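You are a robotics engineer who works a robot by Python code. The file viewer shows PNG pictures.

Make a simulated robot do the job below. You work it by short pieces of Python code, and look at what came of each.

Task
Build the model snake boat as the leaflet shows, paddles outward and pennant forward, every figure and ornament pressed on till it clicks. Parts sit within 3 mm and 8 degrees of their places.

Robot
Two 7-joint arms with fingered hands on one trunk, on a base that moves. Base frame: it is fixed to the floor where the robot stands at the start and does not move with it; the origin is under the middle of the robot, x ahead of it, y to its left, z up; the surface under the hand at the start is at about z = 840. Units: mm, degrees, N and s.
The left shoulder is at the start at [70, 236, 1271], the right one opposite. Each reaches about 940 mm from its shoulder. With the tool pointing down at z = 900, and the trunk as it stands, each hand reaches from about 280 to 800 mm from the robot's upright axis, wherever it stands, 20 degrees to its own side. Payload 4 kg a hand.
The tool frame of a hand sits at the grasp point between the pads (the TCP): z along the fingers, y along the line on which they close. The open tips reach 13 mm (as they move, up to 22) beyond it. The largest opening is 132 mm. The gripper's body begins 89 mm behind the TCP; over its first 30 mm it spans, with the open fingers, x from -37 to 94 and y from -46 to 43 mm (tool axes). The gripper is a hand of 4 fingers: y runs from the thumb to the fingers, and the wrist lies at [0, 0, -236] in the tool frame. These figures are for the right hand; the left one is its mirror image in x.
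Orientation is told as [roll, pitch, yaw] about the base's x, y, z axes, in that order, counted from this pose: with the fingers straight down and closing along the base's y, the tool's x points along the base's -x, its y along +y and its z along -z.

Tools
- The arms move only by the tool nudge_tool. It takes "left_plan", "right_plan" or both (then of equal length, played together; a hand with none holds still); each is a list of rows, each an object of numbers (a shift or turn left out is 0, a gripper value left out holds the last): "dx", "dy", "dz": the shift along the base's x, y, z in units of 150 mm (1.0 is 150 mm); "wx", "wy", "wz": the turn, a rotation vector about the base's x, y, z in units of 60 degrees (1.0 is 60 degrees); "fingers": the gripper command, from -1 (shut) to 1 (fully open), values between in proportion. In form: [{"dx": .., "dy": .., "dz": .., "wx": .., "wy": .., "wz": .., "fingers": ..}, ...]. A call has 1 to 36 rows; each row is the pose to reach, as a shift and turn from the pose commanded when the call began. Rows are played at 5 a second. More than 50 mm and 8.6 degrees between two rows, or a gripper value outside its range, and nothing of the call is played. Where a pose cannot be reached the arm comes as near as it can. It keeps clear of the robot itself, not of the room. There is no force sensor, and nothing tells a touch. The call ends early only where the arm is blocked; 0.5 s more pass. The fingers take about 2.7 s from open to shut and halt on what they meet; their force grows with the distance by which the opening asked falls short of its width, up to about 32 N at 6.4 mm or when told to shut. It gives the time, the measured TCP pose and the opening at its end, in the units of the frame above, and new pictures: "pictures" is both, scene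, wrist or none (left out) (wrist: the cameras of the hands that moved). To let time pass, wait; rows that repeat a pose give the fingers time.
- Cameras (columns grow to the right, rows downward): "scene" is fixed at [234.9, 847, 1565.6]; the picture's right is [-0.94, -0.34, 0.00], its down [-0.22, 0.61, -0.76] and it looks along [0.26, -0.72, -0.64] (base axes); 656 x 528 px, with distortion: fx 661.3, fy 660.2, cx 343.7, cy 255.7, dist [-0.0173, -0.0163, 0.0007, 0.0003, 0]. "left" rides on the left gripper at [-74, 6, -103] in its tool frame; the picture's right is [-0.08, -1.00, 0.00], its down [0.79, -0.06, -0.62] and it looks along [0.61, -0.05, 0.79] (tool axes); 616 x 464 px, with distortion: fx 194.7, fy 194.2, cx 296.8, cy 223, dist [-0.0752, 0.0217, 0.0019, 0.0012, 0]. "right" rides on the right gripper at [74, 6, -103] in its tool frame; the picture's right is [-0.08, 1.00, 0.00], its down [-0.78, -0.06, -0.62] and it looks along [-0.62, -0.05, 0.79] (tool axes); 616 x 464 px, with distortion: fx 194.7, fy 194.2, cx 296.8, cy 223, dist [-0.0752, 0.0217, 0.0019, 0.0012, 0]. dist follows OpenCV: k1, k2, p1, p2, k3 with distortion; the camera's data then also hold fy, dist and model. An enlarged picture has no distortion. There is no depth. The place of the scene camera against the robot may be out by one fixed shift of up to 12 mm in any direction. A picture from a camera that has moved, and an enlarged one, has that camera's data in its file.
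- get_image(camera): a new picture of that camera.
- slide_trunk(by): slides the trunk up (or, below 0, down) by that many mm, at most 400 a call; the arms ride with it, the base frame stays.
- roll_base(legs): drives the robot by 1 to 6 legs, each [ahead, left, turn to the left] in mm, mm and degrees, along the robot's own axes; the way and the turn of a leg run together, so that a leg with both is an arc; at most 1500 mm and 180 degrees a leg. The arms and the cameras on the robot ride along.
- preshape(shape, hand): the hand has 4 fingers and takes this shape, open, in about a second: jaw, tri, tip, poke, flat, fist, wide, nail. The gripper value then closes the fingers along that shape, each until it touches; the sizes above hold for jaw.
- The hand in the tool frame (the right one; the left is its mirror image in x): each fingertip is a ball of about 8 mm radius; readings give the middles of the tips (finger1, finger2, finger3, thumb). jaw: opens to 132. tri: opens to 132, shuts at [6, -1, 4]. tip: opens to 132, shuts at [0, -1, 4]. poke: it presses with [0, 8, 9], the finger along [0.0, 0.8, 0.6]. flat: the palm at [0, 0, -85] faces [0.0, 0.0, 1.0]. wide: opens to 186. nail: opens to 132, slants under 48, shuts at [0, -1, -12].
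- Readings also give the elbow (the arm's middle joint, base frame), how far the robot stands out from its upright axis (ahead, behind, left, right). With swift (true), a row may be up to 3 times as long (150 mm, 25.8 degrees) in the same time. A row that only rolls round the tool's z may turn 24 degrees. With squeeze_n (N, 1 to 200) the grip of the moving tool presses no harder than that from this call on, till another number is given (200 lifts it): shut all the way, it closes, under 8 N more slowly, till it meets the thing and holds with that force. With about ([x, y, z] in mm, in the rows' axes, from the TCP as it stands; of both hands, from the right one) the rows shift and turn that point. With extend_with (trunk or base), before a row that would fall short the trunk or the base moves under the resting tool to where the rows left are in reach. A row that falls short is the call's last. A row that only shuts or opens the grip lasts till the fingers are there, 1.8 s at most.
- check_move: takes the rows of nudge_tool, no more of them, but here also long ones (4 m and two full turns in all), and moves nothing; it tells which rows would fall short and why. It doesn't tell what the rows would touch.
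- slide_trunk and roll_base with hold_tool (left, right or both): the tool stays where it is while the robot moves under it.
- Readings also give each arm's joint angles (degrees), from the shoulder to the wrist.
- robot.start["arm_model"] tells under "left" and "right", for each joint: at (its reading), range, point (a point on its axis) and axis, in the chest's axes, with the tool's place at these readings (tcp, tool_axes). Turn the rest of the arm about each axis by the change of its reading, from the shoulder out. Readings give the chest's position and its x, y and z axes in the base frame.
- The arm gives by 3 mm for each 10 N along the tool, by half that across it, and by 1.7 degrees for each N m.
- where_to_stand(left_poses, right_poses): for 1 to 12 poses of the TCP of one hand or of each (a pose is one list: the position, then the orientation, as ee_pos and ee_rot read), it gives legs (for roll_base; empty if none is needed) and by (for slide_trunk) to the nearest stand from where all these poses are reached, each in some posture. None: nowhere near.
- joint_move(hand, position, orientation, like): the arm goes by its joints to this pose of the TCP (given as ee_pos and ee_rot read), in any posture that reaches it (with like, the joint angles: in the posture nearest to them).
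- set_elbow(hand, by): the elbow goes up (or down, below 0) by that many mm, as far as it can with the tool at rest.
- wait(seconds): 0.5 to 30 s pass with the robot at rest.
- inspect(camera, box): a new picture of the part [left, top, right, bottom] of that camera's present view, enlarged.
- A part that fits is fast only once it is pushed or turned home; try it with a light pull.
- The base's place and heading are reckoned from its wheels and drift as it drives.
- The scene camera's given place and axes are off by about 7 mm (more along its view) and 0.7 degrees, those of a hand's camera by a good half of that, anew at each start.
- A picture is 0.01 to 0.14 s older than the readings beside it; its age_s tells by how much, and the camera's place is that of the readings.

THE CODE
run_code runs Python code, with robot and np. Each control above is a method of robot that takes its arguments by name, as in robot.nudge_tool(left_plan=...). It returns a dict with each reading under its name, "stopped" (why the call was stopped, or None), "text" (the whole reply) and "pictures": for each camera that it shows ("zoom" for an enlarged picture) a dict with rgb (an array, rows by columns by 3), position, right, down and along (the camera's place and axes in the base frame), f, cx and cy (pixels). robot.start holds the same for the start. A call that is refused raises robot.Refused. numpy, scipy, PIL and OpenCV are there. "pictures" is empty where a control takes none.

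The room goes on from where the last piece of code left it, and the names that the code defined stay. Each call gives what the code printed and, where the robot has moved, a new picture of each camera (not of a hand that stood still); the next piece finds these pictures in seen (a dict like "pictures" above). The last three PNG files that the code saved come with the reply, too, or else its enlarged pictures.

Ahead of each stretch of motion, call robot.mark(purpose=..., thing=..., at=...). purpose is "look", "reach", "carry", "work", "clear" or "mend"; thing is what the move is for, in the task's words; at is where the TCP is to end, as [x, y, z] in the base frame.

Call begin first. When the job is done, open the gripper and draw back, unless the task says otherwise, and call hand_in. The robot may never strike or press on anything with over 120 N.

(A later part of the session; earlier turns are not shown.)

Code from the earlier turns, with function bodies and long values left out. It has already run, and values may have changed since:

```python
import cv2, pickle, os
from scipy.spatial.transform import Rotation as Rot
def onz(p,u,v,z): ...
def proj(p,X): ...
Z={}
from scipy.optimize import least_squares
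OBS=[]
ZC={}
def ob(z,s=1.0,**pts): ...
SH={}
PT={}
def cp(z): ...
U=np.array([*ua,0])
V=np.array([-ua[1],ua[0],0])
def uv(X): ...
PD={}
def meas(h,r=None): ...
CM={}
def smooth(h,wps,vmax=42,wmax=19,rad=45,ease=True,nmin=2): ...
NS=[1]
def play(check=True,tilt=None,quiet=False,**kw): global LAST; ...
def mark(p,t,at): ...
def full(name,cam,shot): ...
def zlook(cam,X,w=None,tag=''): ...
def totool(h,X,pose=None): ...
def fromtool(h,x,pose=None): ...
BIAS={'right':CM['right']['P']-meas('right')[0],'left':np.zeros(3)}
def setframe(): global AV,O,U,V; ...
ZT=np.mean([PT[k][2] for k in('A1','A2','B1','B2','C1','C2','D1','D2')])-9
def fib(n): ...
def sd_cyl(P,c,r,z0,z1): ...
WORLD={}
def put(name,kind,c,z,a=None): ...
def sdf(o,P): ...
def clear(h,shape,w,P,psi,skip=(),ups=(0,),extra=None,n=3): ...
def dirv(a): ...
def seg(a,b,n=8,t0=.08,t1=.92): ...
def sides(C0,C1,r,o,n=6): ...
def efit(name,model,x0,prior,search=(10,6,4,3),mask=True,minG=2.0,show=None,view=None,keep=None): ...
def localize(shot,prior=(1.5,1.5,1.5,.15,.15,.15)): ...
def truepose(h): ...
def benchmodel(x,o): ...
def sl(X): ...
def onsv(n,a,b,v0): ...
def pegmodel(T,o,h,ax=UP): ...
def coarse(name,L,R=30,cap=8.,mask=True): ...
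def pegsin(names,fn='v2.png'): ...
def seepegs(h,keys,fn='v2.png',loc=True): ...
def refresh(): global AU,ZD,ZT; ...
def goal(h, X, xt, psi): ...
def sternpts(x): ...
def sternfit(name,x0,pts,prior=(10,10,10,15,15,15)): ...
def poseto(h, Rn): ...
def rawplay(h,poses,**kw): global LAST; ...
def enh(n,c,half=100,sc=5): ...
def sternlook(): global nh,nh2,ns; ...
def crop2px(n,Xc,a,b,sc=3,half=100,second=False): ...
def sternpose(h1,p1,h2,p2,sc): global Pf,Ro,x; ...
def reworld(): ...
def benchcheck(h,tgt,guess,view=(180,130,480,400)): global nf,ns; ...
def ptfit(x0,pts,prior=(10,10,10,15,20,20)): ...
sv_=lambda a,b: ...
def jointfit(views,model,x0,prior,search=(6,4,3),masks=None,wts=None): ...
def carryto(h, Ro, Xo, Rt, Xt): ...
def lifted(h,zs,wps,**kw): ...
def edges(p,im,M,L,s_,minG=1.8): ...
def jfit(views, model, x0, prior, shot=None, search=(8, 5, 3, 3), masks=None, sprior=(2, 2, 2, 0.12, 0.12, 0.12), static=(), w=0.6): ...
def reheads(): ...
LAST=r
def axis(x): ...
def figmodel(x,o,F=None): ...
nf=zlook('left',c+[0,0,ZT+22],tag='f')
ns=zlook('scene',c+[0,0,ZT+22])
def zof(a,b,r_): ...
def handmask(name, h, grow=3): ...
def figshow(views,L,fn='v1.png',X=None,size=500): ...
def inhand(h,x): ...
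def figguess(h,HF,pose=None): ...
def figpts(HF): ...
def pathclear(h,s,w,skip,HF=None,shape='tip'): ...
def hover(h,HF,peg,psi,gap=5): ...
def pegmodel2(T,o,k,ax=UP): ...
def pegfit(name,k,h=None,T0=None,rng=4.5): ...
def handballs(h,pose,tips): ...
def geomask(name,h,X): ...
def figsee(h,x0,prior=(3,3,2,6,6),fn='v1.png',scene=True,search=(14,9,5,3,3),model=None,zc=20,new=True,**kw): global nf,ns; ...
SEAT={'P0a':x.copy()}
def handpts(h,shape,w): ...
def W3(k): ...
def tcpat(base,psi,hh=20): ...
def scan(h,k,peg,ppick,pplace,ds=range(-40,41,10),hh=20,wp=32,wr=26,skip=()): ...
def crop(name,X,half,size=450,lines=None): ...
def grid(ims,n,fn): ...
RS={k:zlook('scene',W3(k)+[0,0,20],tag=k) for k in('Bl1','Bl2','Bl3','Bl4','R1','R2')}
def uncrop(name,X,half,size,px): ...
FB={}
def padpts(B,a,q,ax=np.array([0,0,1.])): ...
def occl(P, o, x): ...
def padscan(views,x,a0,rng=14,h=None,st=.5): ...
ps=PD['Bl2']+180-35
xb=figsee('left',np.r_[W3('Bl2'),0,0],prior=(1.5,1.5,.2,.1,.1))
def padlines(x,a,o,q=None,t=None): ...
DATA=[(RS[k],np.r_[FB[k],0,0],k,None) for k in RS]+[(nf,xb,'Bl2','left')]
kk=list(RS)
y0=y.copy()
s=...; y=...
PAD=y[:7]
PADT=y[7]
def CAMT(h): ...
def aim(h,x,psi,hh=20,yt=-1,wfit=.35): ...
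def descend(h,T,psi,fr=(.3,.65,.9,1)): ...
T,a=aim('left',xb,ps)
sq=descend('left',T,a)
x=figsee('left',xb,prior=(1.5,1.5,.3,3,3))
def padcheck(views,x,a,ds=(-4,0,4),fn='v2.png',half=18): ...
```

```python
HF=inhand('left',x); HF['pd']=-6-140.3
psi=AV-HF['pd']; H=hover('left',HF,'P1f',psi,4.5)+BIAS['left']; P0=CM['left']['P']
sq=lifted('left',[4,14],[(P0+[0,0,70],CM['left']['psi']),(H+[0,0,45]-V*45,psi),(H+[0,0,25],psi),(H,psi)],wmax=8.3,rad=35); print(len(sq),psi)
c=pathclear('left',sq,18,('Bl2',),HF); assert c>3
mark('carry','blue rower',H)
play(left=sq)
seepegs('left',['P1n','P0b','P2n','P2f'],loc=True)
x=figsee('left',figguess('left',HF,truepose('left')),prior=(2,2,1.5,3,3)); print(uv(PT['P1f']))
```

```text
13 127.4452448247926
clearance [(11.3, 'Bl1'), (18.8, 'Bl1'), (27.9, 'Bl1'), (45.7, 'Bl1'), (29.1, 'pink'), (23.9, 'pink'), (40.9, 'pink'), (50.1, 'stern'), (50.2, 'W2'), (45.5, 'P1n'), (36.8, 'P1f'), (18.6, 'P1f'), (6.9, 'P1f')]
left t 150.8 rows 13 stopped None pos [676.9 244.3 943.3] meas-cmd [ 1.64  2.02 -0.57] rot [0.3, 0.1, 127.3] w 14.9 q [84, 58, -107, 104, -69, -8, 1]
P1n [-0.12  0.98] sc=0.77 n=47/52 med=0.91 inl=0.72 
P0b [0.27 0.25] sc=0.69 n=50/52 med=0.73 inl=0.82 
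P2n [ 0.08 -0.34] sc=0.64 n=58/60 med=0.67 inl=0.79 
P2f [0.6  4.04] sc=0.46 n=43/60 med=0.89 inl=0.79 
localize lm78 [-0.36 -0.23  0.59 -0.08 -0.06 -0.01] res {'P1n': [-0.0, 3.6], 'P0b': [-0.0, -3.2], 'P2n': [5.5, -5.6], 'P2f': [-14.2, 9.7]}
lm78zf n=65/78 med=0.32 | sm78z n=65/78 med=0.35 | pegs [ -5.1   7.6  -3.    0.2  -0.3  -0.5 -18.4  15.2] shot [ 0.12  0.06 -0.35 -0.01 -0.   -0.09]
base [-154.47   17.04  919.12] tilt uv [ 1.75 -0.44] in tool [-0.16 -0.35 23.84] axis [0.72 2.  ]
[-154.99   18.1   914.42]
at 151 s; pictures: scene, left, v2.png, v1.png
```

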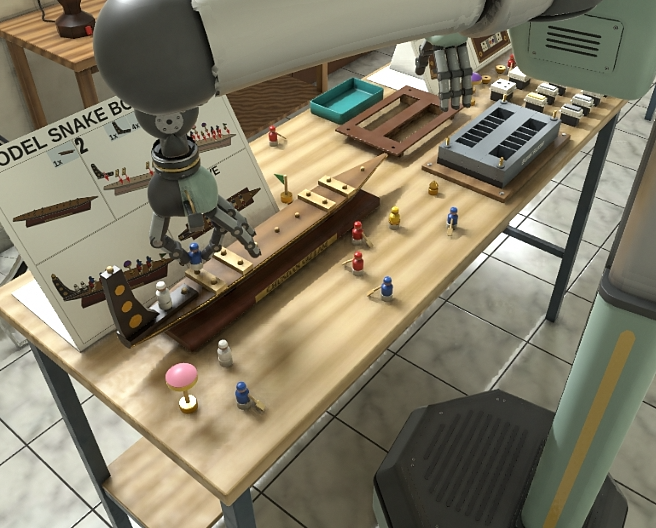

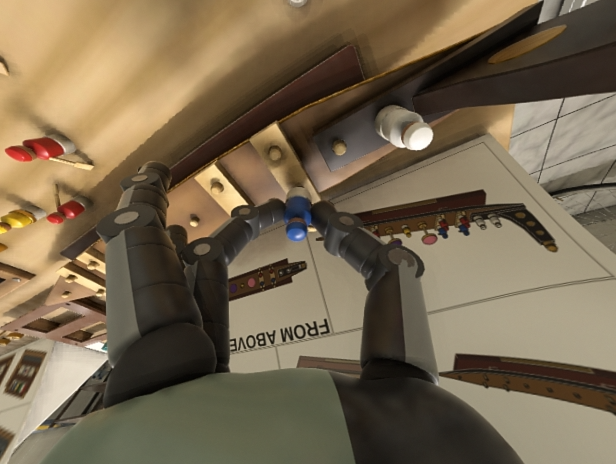

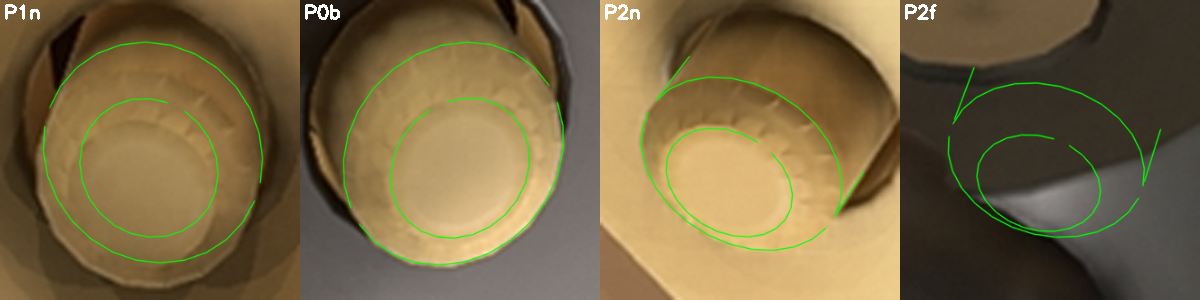

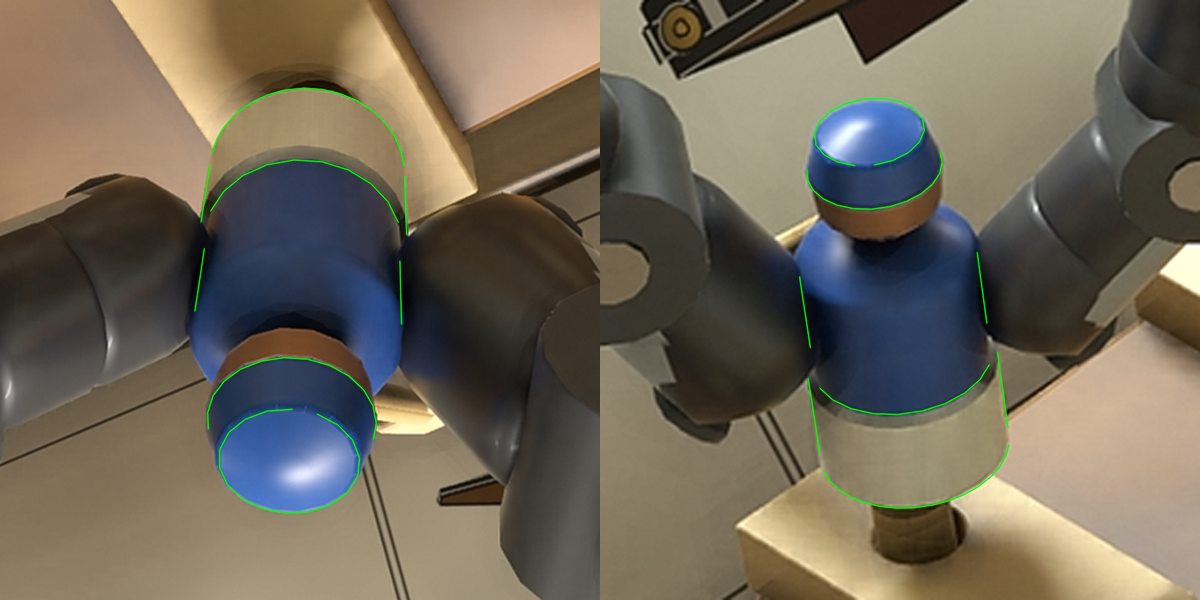

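```python
def pegmap(name,k,R=42):
    T=PT[k]; p=cp(name); o=p['position']; d=np.arange(-R,R+1)
    im=cv2.GaussianBlur(np.log(Z[name]['rgb'].astype(np.float32).mean(2)+8),(0,0),1.3); gx=cv2.Sobel(im,-1,1,0)/8; gy=cv2.Sobel(im,-1,0,1)/8; Hh,W=im.shape
    L=pegmodel2(T,o,k); S_=np.zeros((len(d),len(d))); cc=proj(p,T-[0,0,1]); N=0
    for j,l in enumerate(L):
        q=proj(p,l); tg=np.gradient(q,axis=0); nr=np.c_[-tg[:,1],tg[:,0]]; nr/=np.linalg.norm(nr,axis=1)[:,None]+1e-9; nr*=np.sign(((cc-q)*nr).sum(1))[:,None]
        for a,n_ in zip(q,nr):
            ix=np.ix_(np.clip(int(round(a[1]))+d,0,Hh-1),np.clip(int(round(a[0]))+d,0,W-1)); gn=gx[ix]*n_[0]+gy[ix]*n_[1]; gt=abs(-gx[ix]*n_[1]+gy[ix]*n_[0])
            g=(np.maximum(gn,-.3*gn) if j<2 else abs(gn))-1.5*gt; S_+=np.tanh(np.maximum(g,0)/(.025 if j!=1 else .012)); N+=1
    return S_/N
def visible(h,X,o,HF=None,m=4.5):
    d=X-o; D=np.linalg.norm(d); d=d/D
    for C,r in handballs(h,meas(h),LAST[h+'_fingertips']):
        t=(C-o)@d
        if 0<t<D and np.linalg.norm(C-o-t*d)<r+m*t/D-1: return False
    Q=X-d*np.arange(6,120,2)[:,None]
    for k,ob_ in WORLD.items():
        if ob_['kind'] in('fig','umb','pen','fin') and (sdf(ob_,Q).min()<m-1): return False
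    if HF is not None:
        g=figguess(h,HF)
        if sd_cyl(Q,g[:2],HF.get('r',9.5),g[2],g[2]+HF.get('h',42)).min()<m-1: return False
    q=totool(h,X-d*D*.3); return True
PEGS=['Ppen','P4f','P4n','P3f','P3n','Ppur','Pyel','Ppink','P2f','P2n','P1f','P1n','P0b','P0a']
def seepegs2(h,HF=None,keys=None,fn='v2.png',nmax=5,drop=()):
    sh=h[0]+'m%d'%NS[0]
    if sh not in Z: full(sh,h,sh)
    SH[sh]=np.zeros(6); p=cp(sh); o=p['position']
    if keys is None:
        keys=[]
        for k in sorted(PEGS,key=lambda k:np.linalg.norm(PT[k]-meas(h)[0])):
            if k in SEAT or k in drop or (PT[k]-o)@p['along']<30: continue
            q=proj(p,PT[k])
            if 25<q[0]<590 and 20<q[1]<350 and np.linalg.norm(PT[k]-o)<270 and visible(h,PT[k],o,HF): keys.append(k)
        keys=keys[:nmax]
    OBS[:]=[o_ for o_ in OBS if ZC[o_[0]][1]!=sh]
    if not keys: print('no pegs'); return
    names=[(zlook(h,PT[k]-[0,0,3],tag=k),k) for k in keys]; g=np.arange(-3.5,3.51,.2); Tt=np.array(np.meshgrid(g,g,g,indexing='ij')).reshape(3,-1).T; tot=-.012*(Tt**2).sum(1); maps=[]
    for n,k in names:
        S_=pegmap(n,k); pz=cp(n); off=proj(pz,PT[k]-Tt)-proj(pz,PT[k]); Sd=cv2.GaussianBlur(cv2.dilate(S_,np.ones((3,3))),(0,0),1); ij=np.clip(np.round(off).astype(int)+42,0,84); tot+=Sd[ij[:,1],ij[:,0]]; maps.append(S_)
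    t=Tt[tot.argmax()]; ims=[]
    for (n,k),S_ in zip(names,maps):
        pz=cp(n); c0=proj(pz,PT[k]); off=np.round(proj(pz,PT[k]-t)-c0).astype(int); a,b=np.clip(off+42,3,81); w_=S_[b-3:b+4,a-3:a+4]; j,i=np.unravel_index(w_.argmax(),w_.shape); sc=w_.max()
        T1=onz(pz,*(c0+[a-42+i-3,b-42+j-3]),PT[k][2]); xx,info=efit(n,lambda x,o:pegmodel2(np.r_[x,PT[k][2]],o,k),T1[:2],np.array([1.,1.]),search=(2.5,2),minG=.6,mask=False)
        X=np.r_[xx,PT[k][2]]; good=sc>.25
        if good: ob(n,1.5,**{k:tuple(proj(pz,X))})
        im=crop(n,X-[0,0,2],7,300,lines=pegmodel2(X,pz['position'],k)); cv2.putText(im,k+' %.2f'%sc+('' if good else ' REJECT'),(4,18),0,.6,(255,255,255),2); ims.append(im)
    grid(ims,len(ims),fn); print('joint shift',t); localize(sh)
del WORLD['Bl2']
seepegs2('left',HF)
x=figsee('left',figguess('left',HF,truepose('left')),prior=(2,2,1.5,3,3)); print(uv(PT['P1f']))
```

```text
joint shift [-0.1 -0.5 -1.1]
localize lm78 [-0.05 -0.68 -0.78  0.12 -0.02 -0.03] res {'P1n': [-1.5, 1.5], 'P0b': [1.0, -0.3], 'P2n': [0.1, -0.2], 'Ppink': [0.3, -1.3]}
lm78zf n=56/78 med=0.47 | sm78z n=65/78 med=0.41 | pegs [-3.6  1.9 -2.4 -0.  -0.7 -0.3  0.1 -1.6] shot [ 0.05 -0.37 -0.37  0.13 -0.02 -0.05]
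base [-154.41   17.04  919.09] tilt uv [ 1.59 -0.42] in tool [-0.2  -0.35 23.72] axis [0.54 1.76]
[-154.99   18.1   914.42]
at 151 s; pictures: v2.png, v1.png
```

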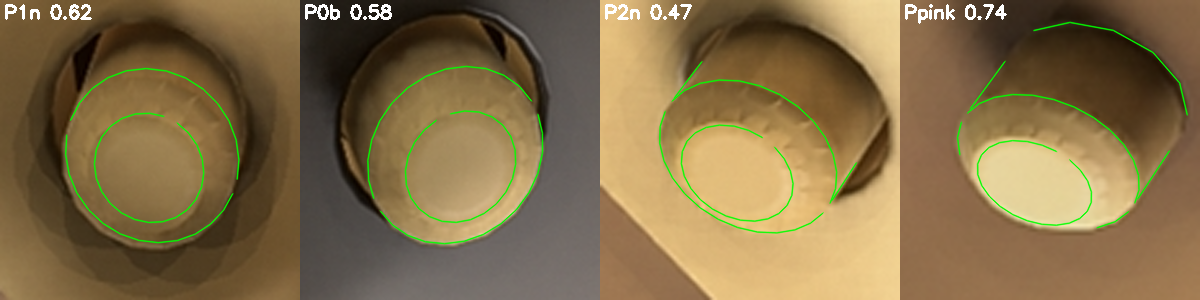

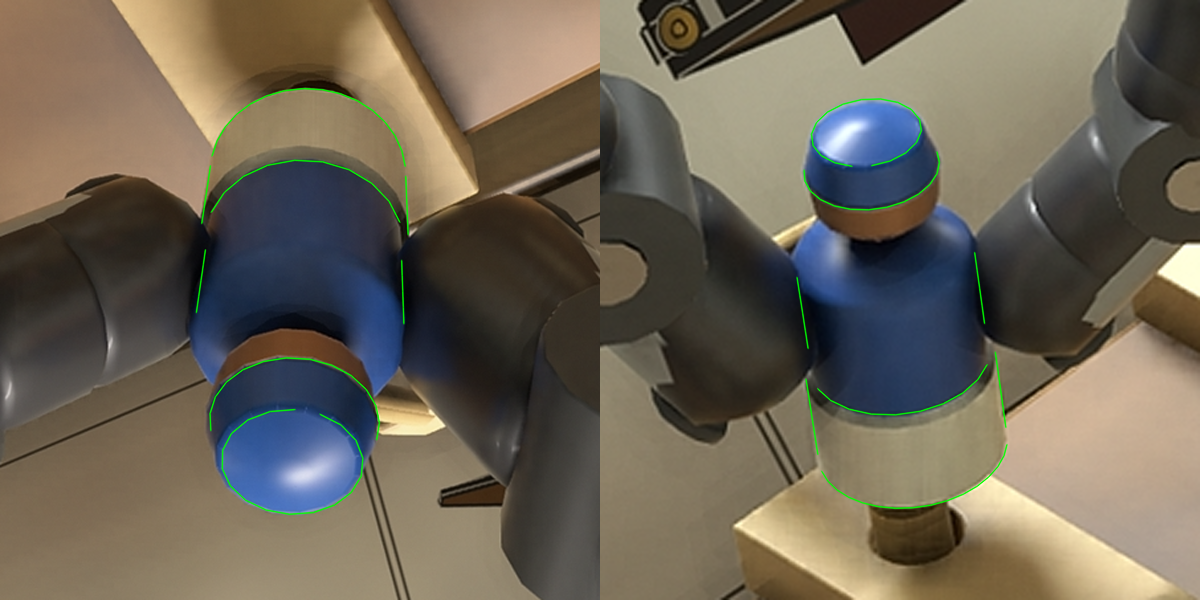

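```python
padcheck([nf,ns],x,AV)
```

```text
at 151 s; pictures: v2.png
```

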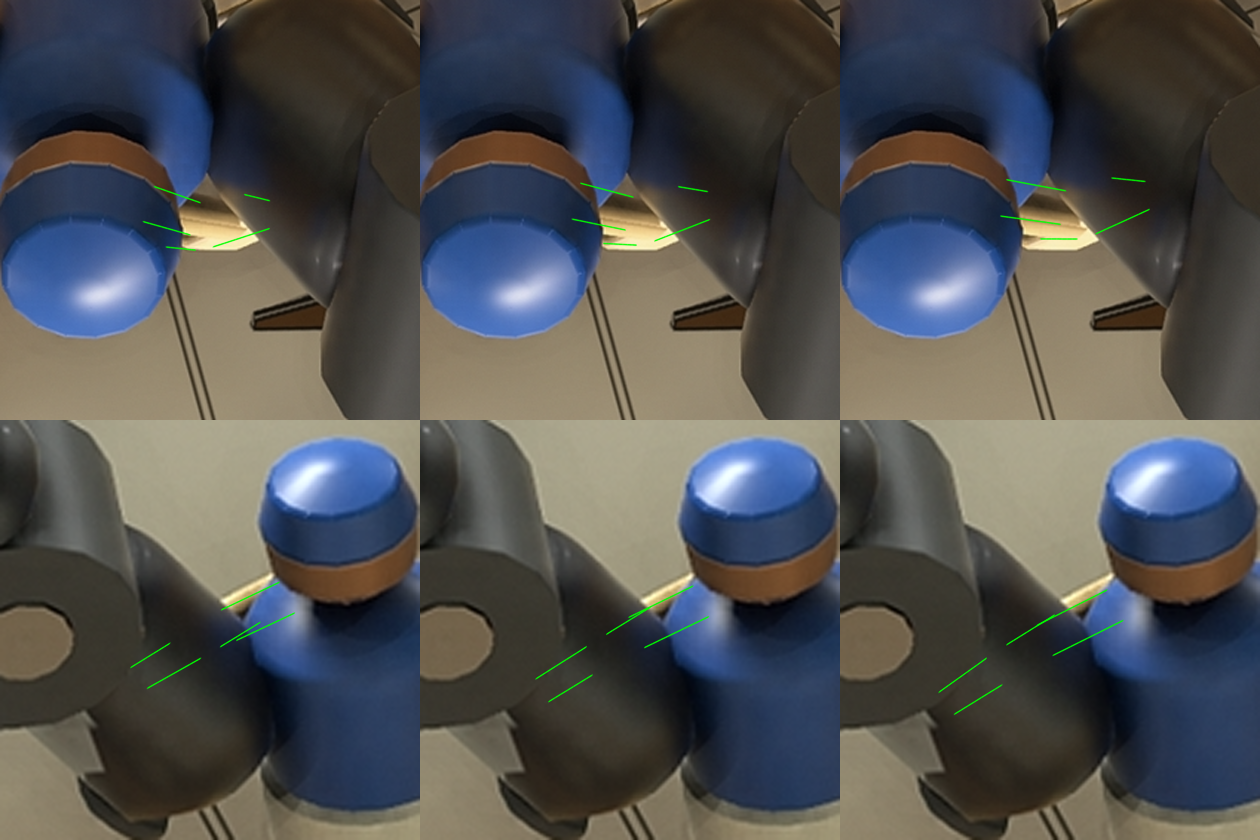

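```python
def align(h,x,Xt,dyaw=0,kt=1.):
    ax=axis(x); r=np.cross(ax,[0,0,1.])*kt; dR=Rot.from_rotvec([0,0,np.radians(dyaw)]).as_matrix()@Rot.from_rotvec(r).as_matrix()
    T,Rc=carryto(h,np.eye(3),x[:3],dR,np.array(Xt)); P0=CM[h]['P']; R0=CM[h]['R']
    n=2 if abs(dyaw)<7 else 2+int(abs(dyaw)/7); rows=[]
    for i in range(1,n+1):
        f=min(1,i/(n-1)) if n>2 else (.8 if i==1 else 1); rows.append((np.r_[P0[:2]+(T-P0)[:2]*f,P0[2]+(T-P0)[2]*i/n*(1 if i==n else .8)],Rot.from_rotvec(Rot.from_matrix(Rc@R0.T).as_rotvec()*f).as_matrix()@R0))
    rawplay(h,rows); return np.r_[Xt,x[3:5]*(1-kt)]
def remeasure(h,x0,peg,HF=None,prior=(1.5,1.5,1.2,2,2),**kw):
    seepegs2(h,HF,drop=(peg,)); x=figsee(h,x0,prior=prior,search=(9,5,3,3),**kw); print('off peg uv',np.array([(x[:3]-PT[peg])@U,(x[:3]-PT[peg])@V,x[2]-PT[peg][2]])); return x
x0=align('left',x,PT['P1f']+[0,0,1.8])
x=remeasure('left',x0,'P1f',HF)
```

```text
left t 151.5 stopped None pos [677.0, 244.0, 941.2] meas-cmd [0.18 0.95 0.21] rot [1.5, 0.6, 127.4] w 14.9
joint shift [-0.9  0.1 -0.1]
localize lm79 [-0.99 -0.06  0.2   0.09 -0.   -0.  ] res {'P1n': [-1.3, -0.9], 'P0b': [0.8, 0.7], 'P2n': [-0.2, 0.7], 'Ppink': [0.8, -0.8]}
lm79zf n=64/78 med=0.42 | sm79z n=67/78 med=0.42 | pegs [-3.8 -1.3 -2.3  0.2 -1.6  0.   0.2 -1.7] shot [-0.76  0.3   0.41  0.04 -0.01 -0.03]
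base [-154.61   18.19  916.72] tilt uv [0.45 0.08] in tool [ 1.01 -2.14 24.83] axis [0.89 1.8 ]
off peg uv [0.38 0.1  2.3 ]
at 152 s; pictures: scene, v2.png, v1.png
```

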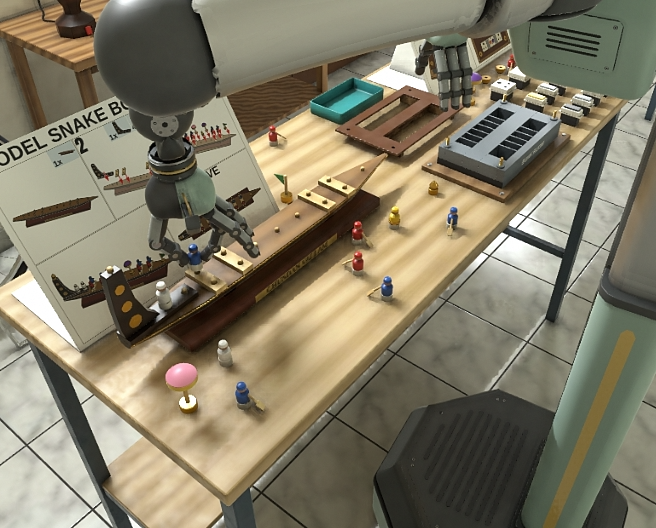

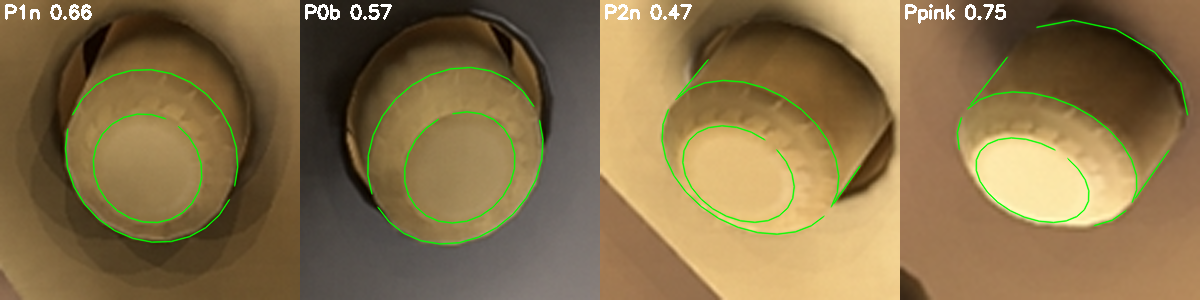

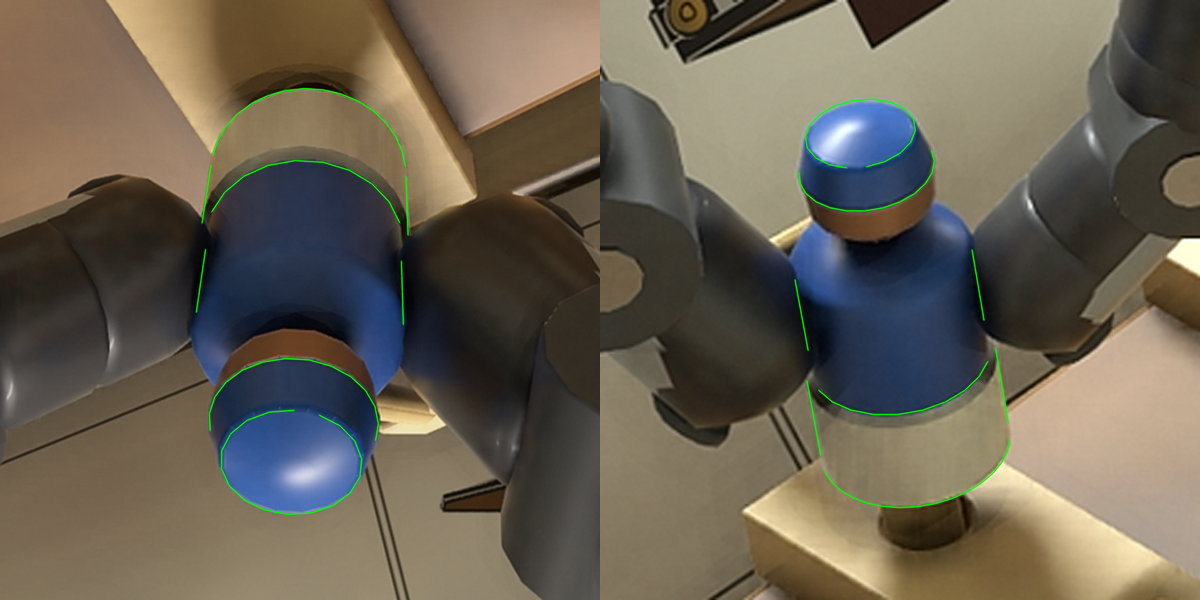

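```python
def vrows(h,dzs,dxy=np.zeros(3),w=None): return [(CM[h]['P']+dxy+[0,0,z],CM[h]['R'],w) for z in dzs]
def enter(h,x,peg,thing,k=.9,depth=3.5,**kw):
    d=(PT[peg]-x[:3])*[k,k,0]; g=x[2]-PT[peg][2]; mark('carry',thing,CM[h]['P']+d+[0,0,-g-7])
    rawplay(h,vrows(h,[-max(g-1.2,0),-g-depth/2,-g-depth],d))
    x=figsee(h,np.r_[x[:3]+d+[0,0,-g-depth*.5],x[3:]],prior=(1,1,3,2,2),search=(20,14,9,5,3,3),**kw); print('depth %.1f'%(PT[peg][2]-x[2])); return x
def presspull(h,x,peg,thing,over=6.,pull=3.5,sq=2.5,**kw):
    g=x[2]-(PT[peg][2]-7); mark('work',thing,CM[h]['P']+[0,0,-g-over])
    rawplay(h,vrows(h,[-g*.7,-g-over*.35,-g-over*.75,-g-over]))
    x1=figsee(h,np.r_[x[:2],PT[peg][2]-7,x[3:]],prior=(1,1,2,2,2),search=(14,9,5,3,3),fn='v3.png',**kw); print('pressed depth %.1f'%(PT[peg][2]-x1[2]),LAST[h+'_fingertips'])
    if PT[peg][2]-x1[2]<5.8: print('NOT HOME'); return x1
    mark('work',thing,CM[h]['P']+[0,0,over+pull]); t=over+pull
    rawplay(h,vrows(h,[t*.3,t*.55,t*.8,t]),squeeze_n=sq)
    x2=figsee(h,x1,prior=(1,1,3,2,2),search=(20,14,9,5,3,3),**kw); print('pulled: rise %.2f'%(x2[2]-x1[2]),'HOLDS' if x2[2]-x1[2]<.7 else 'LOOSE'); return x2
x=enter('left',x,'P1f','blue rower')
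if PT['P1f'][2]-x[2]>2: x=presspull('left',x,'P1f','blue rower')
```

```text
left t 152.4 stopped None pos [678.0, 243.6, 934.4] meas-cmd [ 1.15  0.19 -0.79] rot [1.5, 0.6, 127.4] w 14.9
lm80zf n=72/78 med=0.46 | sm80z n=69/78 med=0.36 shot [ 0.09 -0.2   0.73 -0.   -0.04 -0.  ]
base [-154.76   18.62  910.45] tilt uv [0.48 0.05] in tool [-0.67 -1.54 24.68] axis [0.93 1.85]
depth 4.0
left t 153.7 stopped None pos [678.0, 244.6, 928.0] meas-cmd [1.15 1.19 1.84] rot [1.5, 0.6, 127.4] w 15.6
lm81zf n=68/78 med=0.43 | sm81z n=61/78 med=0.40 shot [ 0.07 -1.16 -0.36 -0.01 -0.02 -0.  ]
base [-154.89   18.84  907.03] tilt uv [0.41 0.72] in tool [-0.45 -1.7  20.59] axis [1.45 1.43]
pressed depth 7.4 [[-22.6, 79.4, 3.0], [0.1, 13.8, 5.4], [22.8, 78.7, 2.6], [0.1, -16.4, 3.2]]
left t 155.0 stopped None pos [677.8, 244.9, 933.9] meas-cmd [ 0.95  1.49 -1.76] rot [1.6, 0.6, 127.4] w 14.6
lm82zf n=66/78 med=0.51 | sm82z n=69/78 med=0.34 shot [ 0.09 -0.98 -0.49 -0.01 -0.01 -0.  ]
base [-154.85   18.96  906.99] tilt uv [0.38 0.63] in tool [ 0.12 -1.8  26.4 ] axis [1.34 1.56]
pulled: rise -0.04 HOLDS
at 155 s; pictures: scene, left, v3.png, v1.png
```

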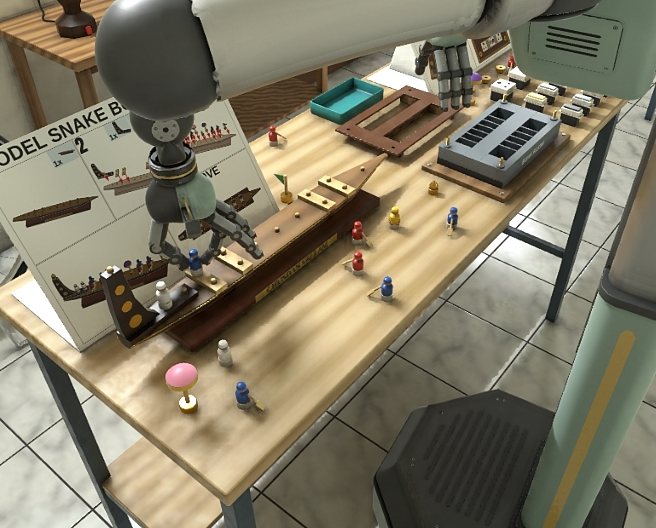

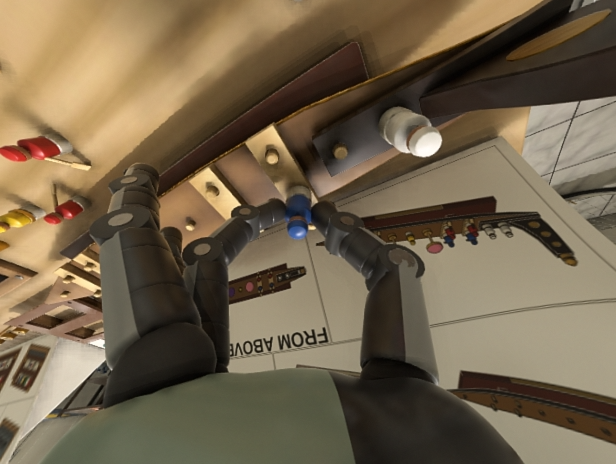

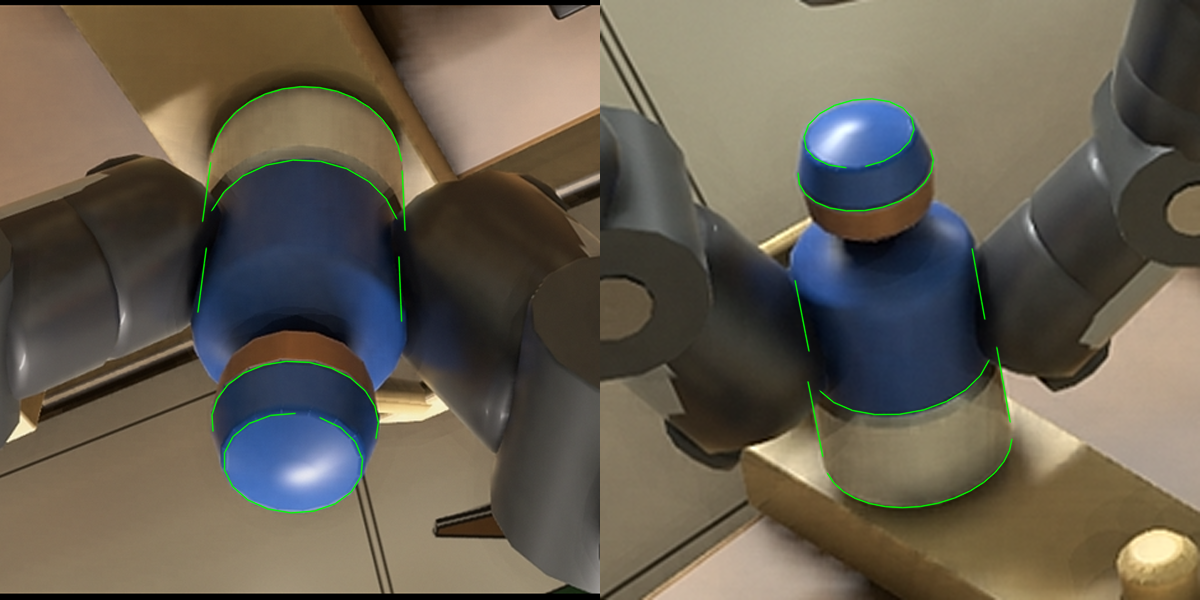

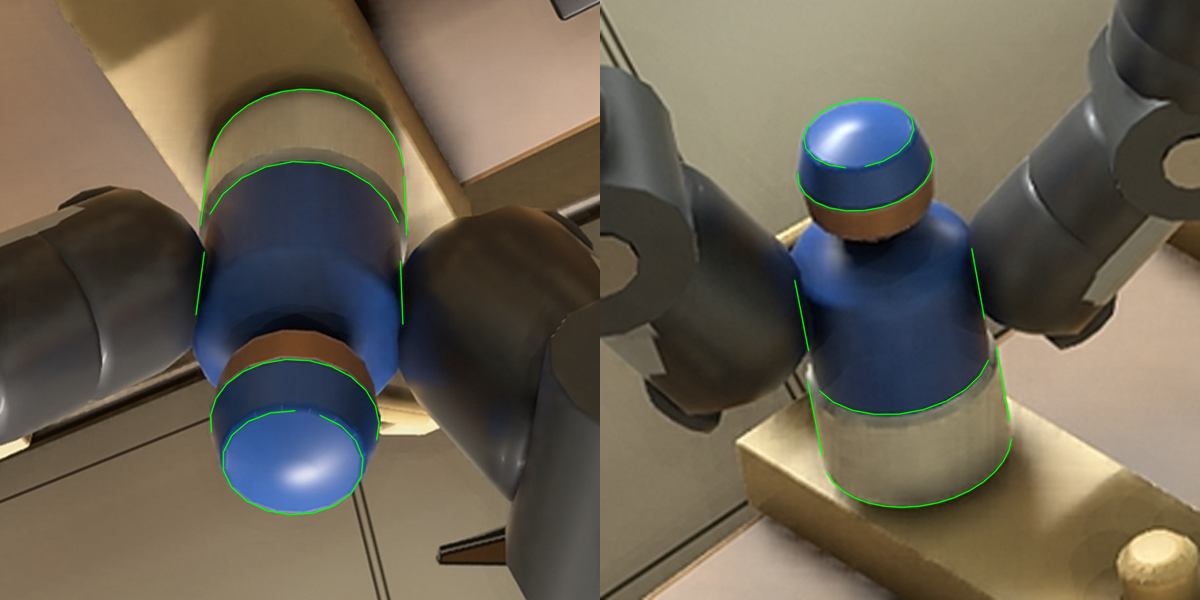

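```python
SEAT['P1f']=x.copy(); put('Bl2','fig',x[:2],907.2,AV)
def scenefit(k):
    v=zlook('scene',W3(k)+[0,0,20],tag=k); xx,info=jfit([v],figmodel,np.r_[WORLD[k]['c'],ZT,0,0],np.array([5,5,.05,.05,.05]),search=(20,14,9,5,3,3),masks={v:np.zeros(Z[v]['rgb'].shape[:2],bool)}); print(k,uv(xx[:3]),xx[:2]-WORLD[k]['c'],info[:32]); return xx,v
for k in('Y','W1'):
    xx,v=scenefit(k); put(k,'fig',xx,ZT)
scan('left','R2','P1n',PD['R2'],161.15,ds=(-26,-24,-22,-20,-18,-16))
```

```text
Y [ 189.4  -102.47  841.34] [0.47 1.12] sm82zY n=74/78 med=0.46 shot [0.
W1 [-215.08  -94.69  841.34] [ 0.06 -0.41] sm82zW1 n=76/78 med=0.35 shot [0
R2 P1n -26 [(0.8, 'Y'), (10.0, 'plinth')] [(11.4, 'stern'), (12.0, 'A')]
R2 P1n -24 [(3.5, 'Y'), (10.6, 'plinth')] [(11.3, 'stern'), (12.2, 'A')]
R2 P1n -22 [(5.6, 'Y'), (11.4, 'plinth')] [(11.1, 'stern'), (12.4, 'A')]
R2 P1n -20 [(3.4, 'Y'), (12.2, 'plinth')] [(11.0, 'stern'), (12.5, 'A')]
R2 P1n -18 [(0.6, 'Y'), (13.0, 'plinth')] [(10.9, 'stern'), (12.5, 'A')]
R2 P1n -16 [(-2.1, 'Y'), (13.9, 'plinth')] [(10.8, 'stern'), (12.6, 'A')]
at 155 s; pictures: 553_zoom.png, 554_zoom.png
```

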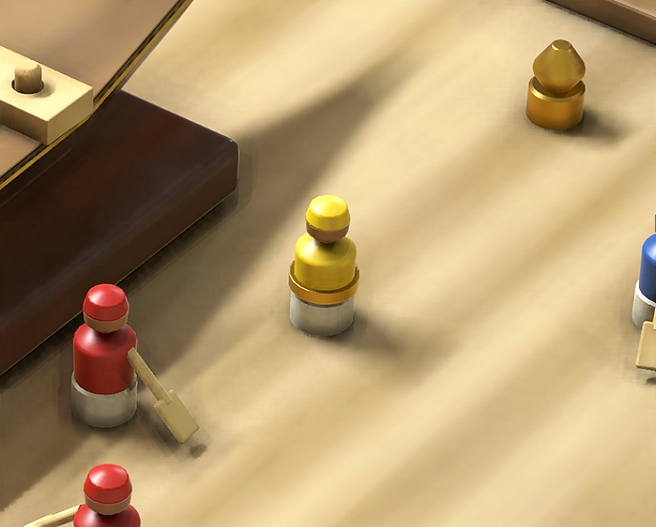

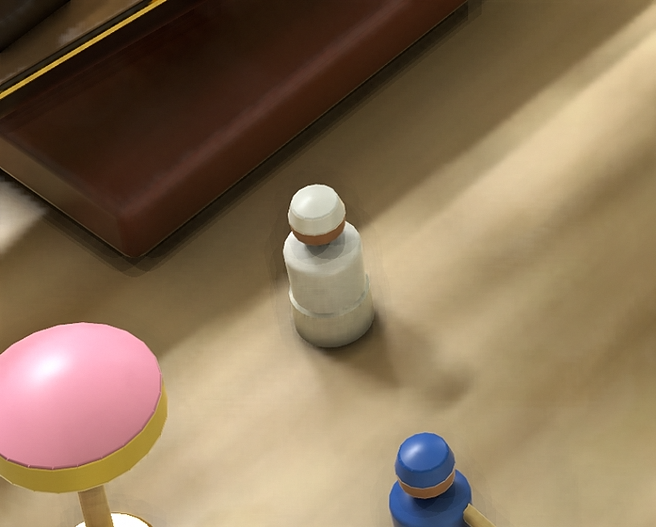

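```python
def letgo(h,thing,w=30):
    P=CM[h]['P']; mark('clear',thing,P+[0,0,30]); rawplay(h,[(P,CM[h]['R'],w),(P+[0,0,1],CM[h]['R'],w)],squeeze_n=200)
def plango(h,wps,w,skip=(),HF=None,pre=(),minc=3,**kw):
    kw.setdefault('wmax',8.3); kw.setdefault('rad',35)
    sq=lifted(h,list(pre),wps,**kw) if len(pre) else smooth(h,wps,**kw); print(len(sq),'rows'); c=pathclear(h,sq,w,skip,HF); assert c>minc; return sq
ps=PD['R2']-22; G=tcpat(W3('R2'),ps)+BIAS['left']; P0=CM['left']['P']; a0=CM['left']['psi']
sq=plango('left',[(P0+[0,0,55],a0),(G+[0,0,110]-V*10,ps),(G+[0,0,35],ps)],32,skip=('P1f',))
letgo('left','blue rower',32)
mark('reach','red rower',G); play(left=sq,tilt=[0,0,0])
print(LAST['left_fingertips'])
seepegs2('left')
xb=figsee('left',np.r_[W3('R2'),0,0],prior=(1.5,1.5,.2,.1,.1)); padscan([nf],xb,PD['R2'])
```

```text
12 rows
clearance [(7.9, 'Bl2'), (21.2, 'Bl2'), (28.8, 'Bl2'), (54.9, 'Bl2'), (66.4, 'P2n'), (68.3, 'P3n'), (70.1, 'D'), (72.2, 'hull'), (65.7, 'D'), (41.7, 'D'), (20.3, 'R2'), (11.9, 'R2')]
left t 156.9 stopped None pos [677.3, 245.2, 937.0] meas-cmd [0.45 1.79 0.34] rot [1.5, 0.6, 127.4] w 29.5
left t 159.8 rows 12 stopped None pos [499.2  18.  902.6] meas-cmd [ 0.13 -0.14  1.16] rot [0.1, 0.1, 142.2] w 29.6 q [81, 22, -117, 119, -67, -22, 67]
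[[-22.7, 101.1, -10.8], [0.3, 23.7, 5.5], [22.8, 103.3, -12.0], [-0.3, -24.8, 4.2]]
joint shift [-1.3 -1.1 -0.5]
localize lm84 [-0.99 -1.28 -0.27  0.12  0.07 -0.02] res {'P3n': [-0.6, 0.6], 'P4n': [0.2, 1.3], 'P3f': [-0.6, -1.9], 'P4f': [0.0, -1.1], 'Pyel': [0.7, 0.5]}
lm84zf n=75/78 med=0.50 | sm84z n=77/78 med=0.40 | pegs [ 0.  -0.1 -0.5  0.4  0.  -2.6 -0.3 -2.   4.7 -0.1] shot [-0.62 -1.35 -0.82  0.   -0.02 -0.04]
base [115.95 -76.96 840.58] tilt uv [0.   0.05] in tool [ 0.11 -3.25 61.22] axis [0.16 0.08]
paddle lm84zf 162.9 score 4.4 (median 2.5) n=31
at 160 s; pictures: scene, left, v2.png, v1.png
```

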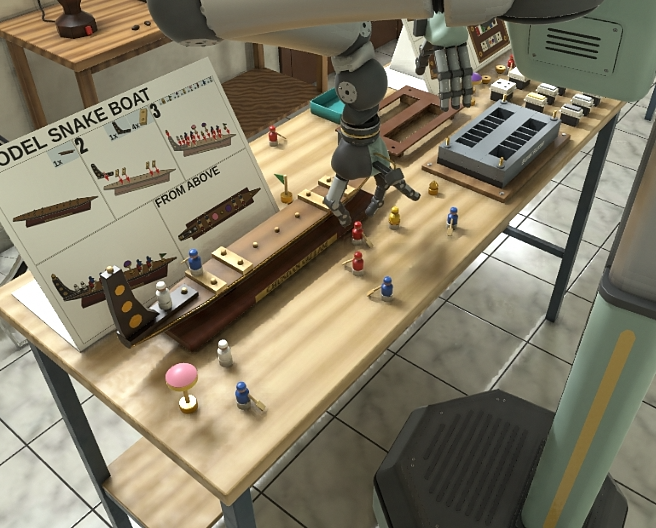

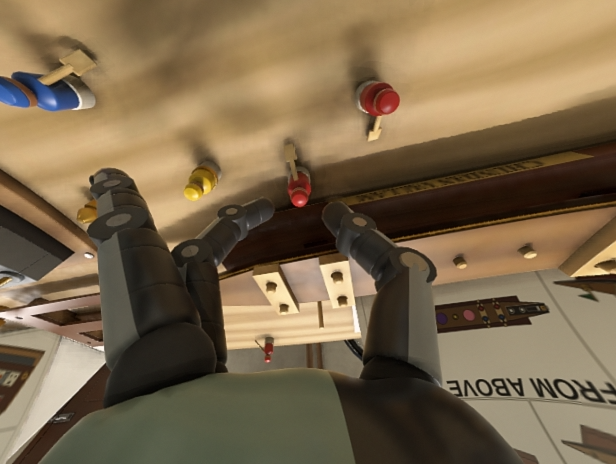

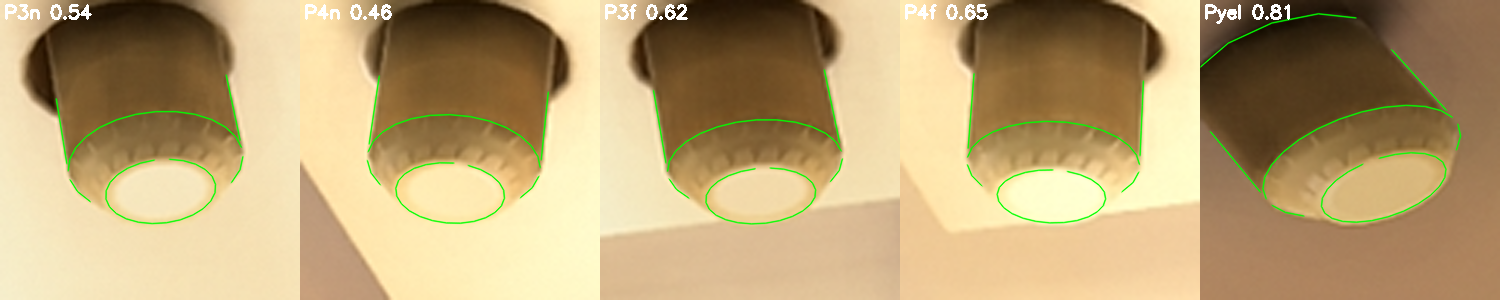

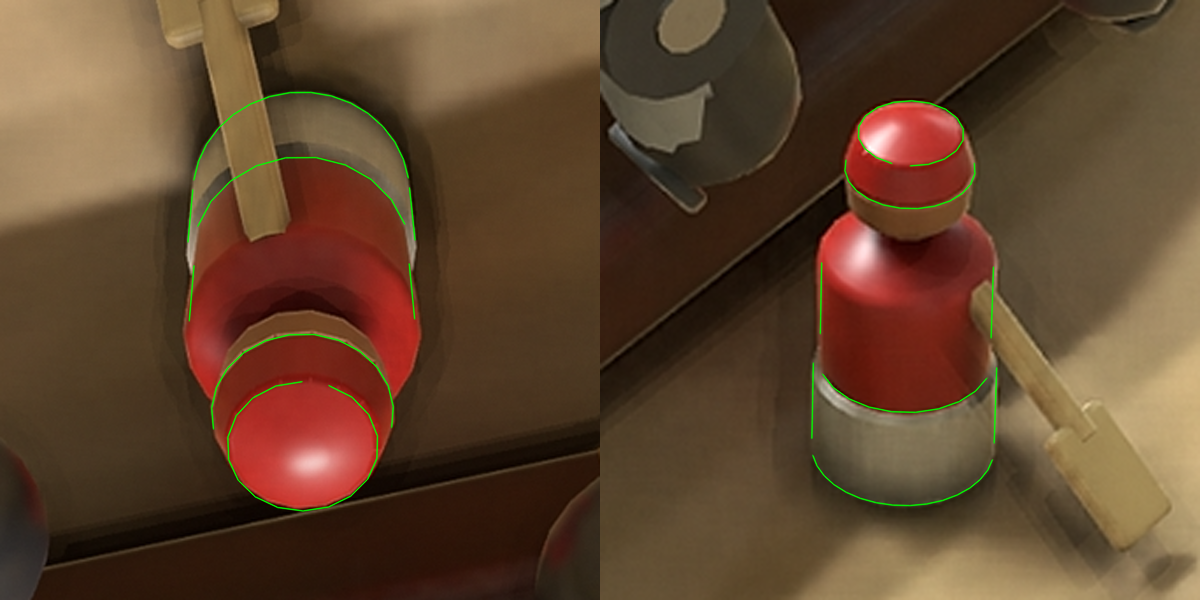

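```python
def handfit(h,k):
    v=zlook(h,W3(k)+[0,0,20],tag=k); xx,info=jfit([v],figmodel,np.r_[WORLD[k]['c'],xb[2],0,0],np.array([3,3,.05,.05,.05]),search=(14,9,5,3,3),masks={v:geomask(v,h,W3(k))}); print(k,uv(xx[:3]),'in tool',totool(h,xx[:3],truepose(h)),info[:32]); return xx,v
xy,v=handfit('left','Y'); put('Y','fig',xy,ZT); PD['R2']=163
def grab(h,k,xb,ps,thing,w=30,hh=20,minc=3,sq_n=10,**kw):
    T,a=aim(h,xb,ps,hh); sq=descend(h,T,a); P,R=truepose(h); off=P-CM[h]['P']
    assert pathclear(h,[(q[0]+off,q[1]) for q in sq],w,(k,))>minc
    mark('reach',thing,T); play(**{h:sq},quiet=True); play(**{h:[(T,a,0)]},squeeze_n=sq_n); print(LAST[h+'_fingertips'])
    return figsee(h,xb,prior=(1.5,1.5,.3,3,3),**kw)
T,a=aim('left',xb,ps); P,R=truepose('left'); off=P-CM['left']['P']
for d in(-2,-1,0,1,2): print(d,clear('left','tip',30,T+off,ps+d,skip=('R2',),ups=(0,10,20)))
```

```text
Y [ 190.13 -102.21  840.58] in tool [ 0.37 75.11 61.34] lm84zY n=69/78 med=0.82 shot [0.
in tool [ 0.11 -3.25 61.22] -> [ 0.17 -3.25 61.33]
-2 [(3.4, 'Y'), (9.9, 'plinth'), (12.2, 'hull')]
-1 [(4.2, 'Y'), (10.2, 'plinth'), (13.0, 'hull')]
0 [(4.9, 'Y'), (10.6, 'plinth'), (13.8, 'hull')]
1 [(4.0, 'Y'), (11.0, 'plinth'), (14.7, 'hull')]
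2 [(3.1, 'Y'), (11.4, 'plinth'), (15.5, 'hull')]
at 160 s; pictures: 568_zoom.png
```

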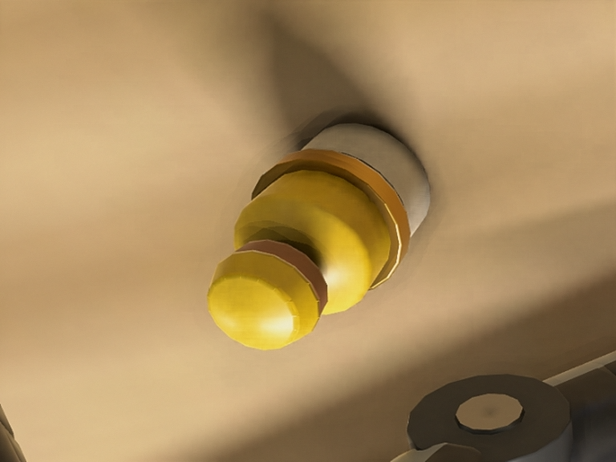

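```python
x=grab('left','R2',xb,ps,'red rower'); pa=padscan([nf,ns],x,PD['R2'])
```

```text
in tool [ 0.11 -3.25 61.22] -> [ 0.17 -3.25 61.33]
clearance [(9.4, 'Y'), (6.3, 'Y'), (5.5, 'Y'), (4.6, 'Y')]
left t 162.4 rows 1 stopped None pos [501.3  20.3 863.6] meas-cmd [ 0.67  0.63 -0.81] rot [0.1, -0.2, 142.7] w 12.5 q [77, 21, -120, 114, -62, -24, 63]
[[-22.8, 90.2, -3.3], [-0.2, 14.0, 5.7], [23.0, 95.3, -5.3], [0.4, -15.9, 3.0]]
lm86zf n=62/78 med=0.61 | sm86z n=64/78 med=0.34 shot [ 0.77 -1.03 -0.66 -0.02  0.   -0.  ]
base [114.83 -76.27 840.59] tilt uv [1.39 0.05] in tool [-0.56 -0.27 22.37] axis [0.3  1.41]
paddle lm86zf 167.5 score 4.5 (median 2.7) n=23
paddle sm86z 167.5 score 6.7 (median 3.6) n=39
at 162 s; pictures: scene, left, v1.png
```

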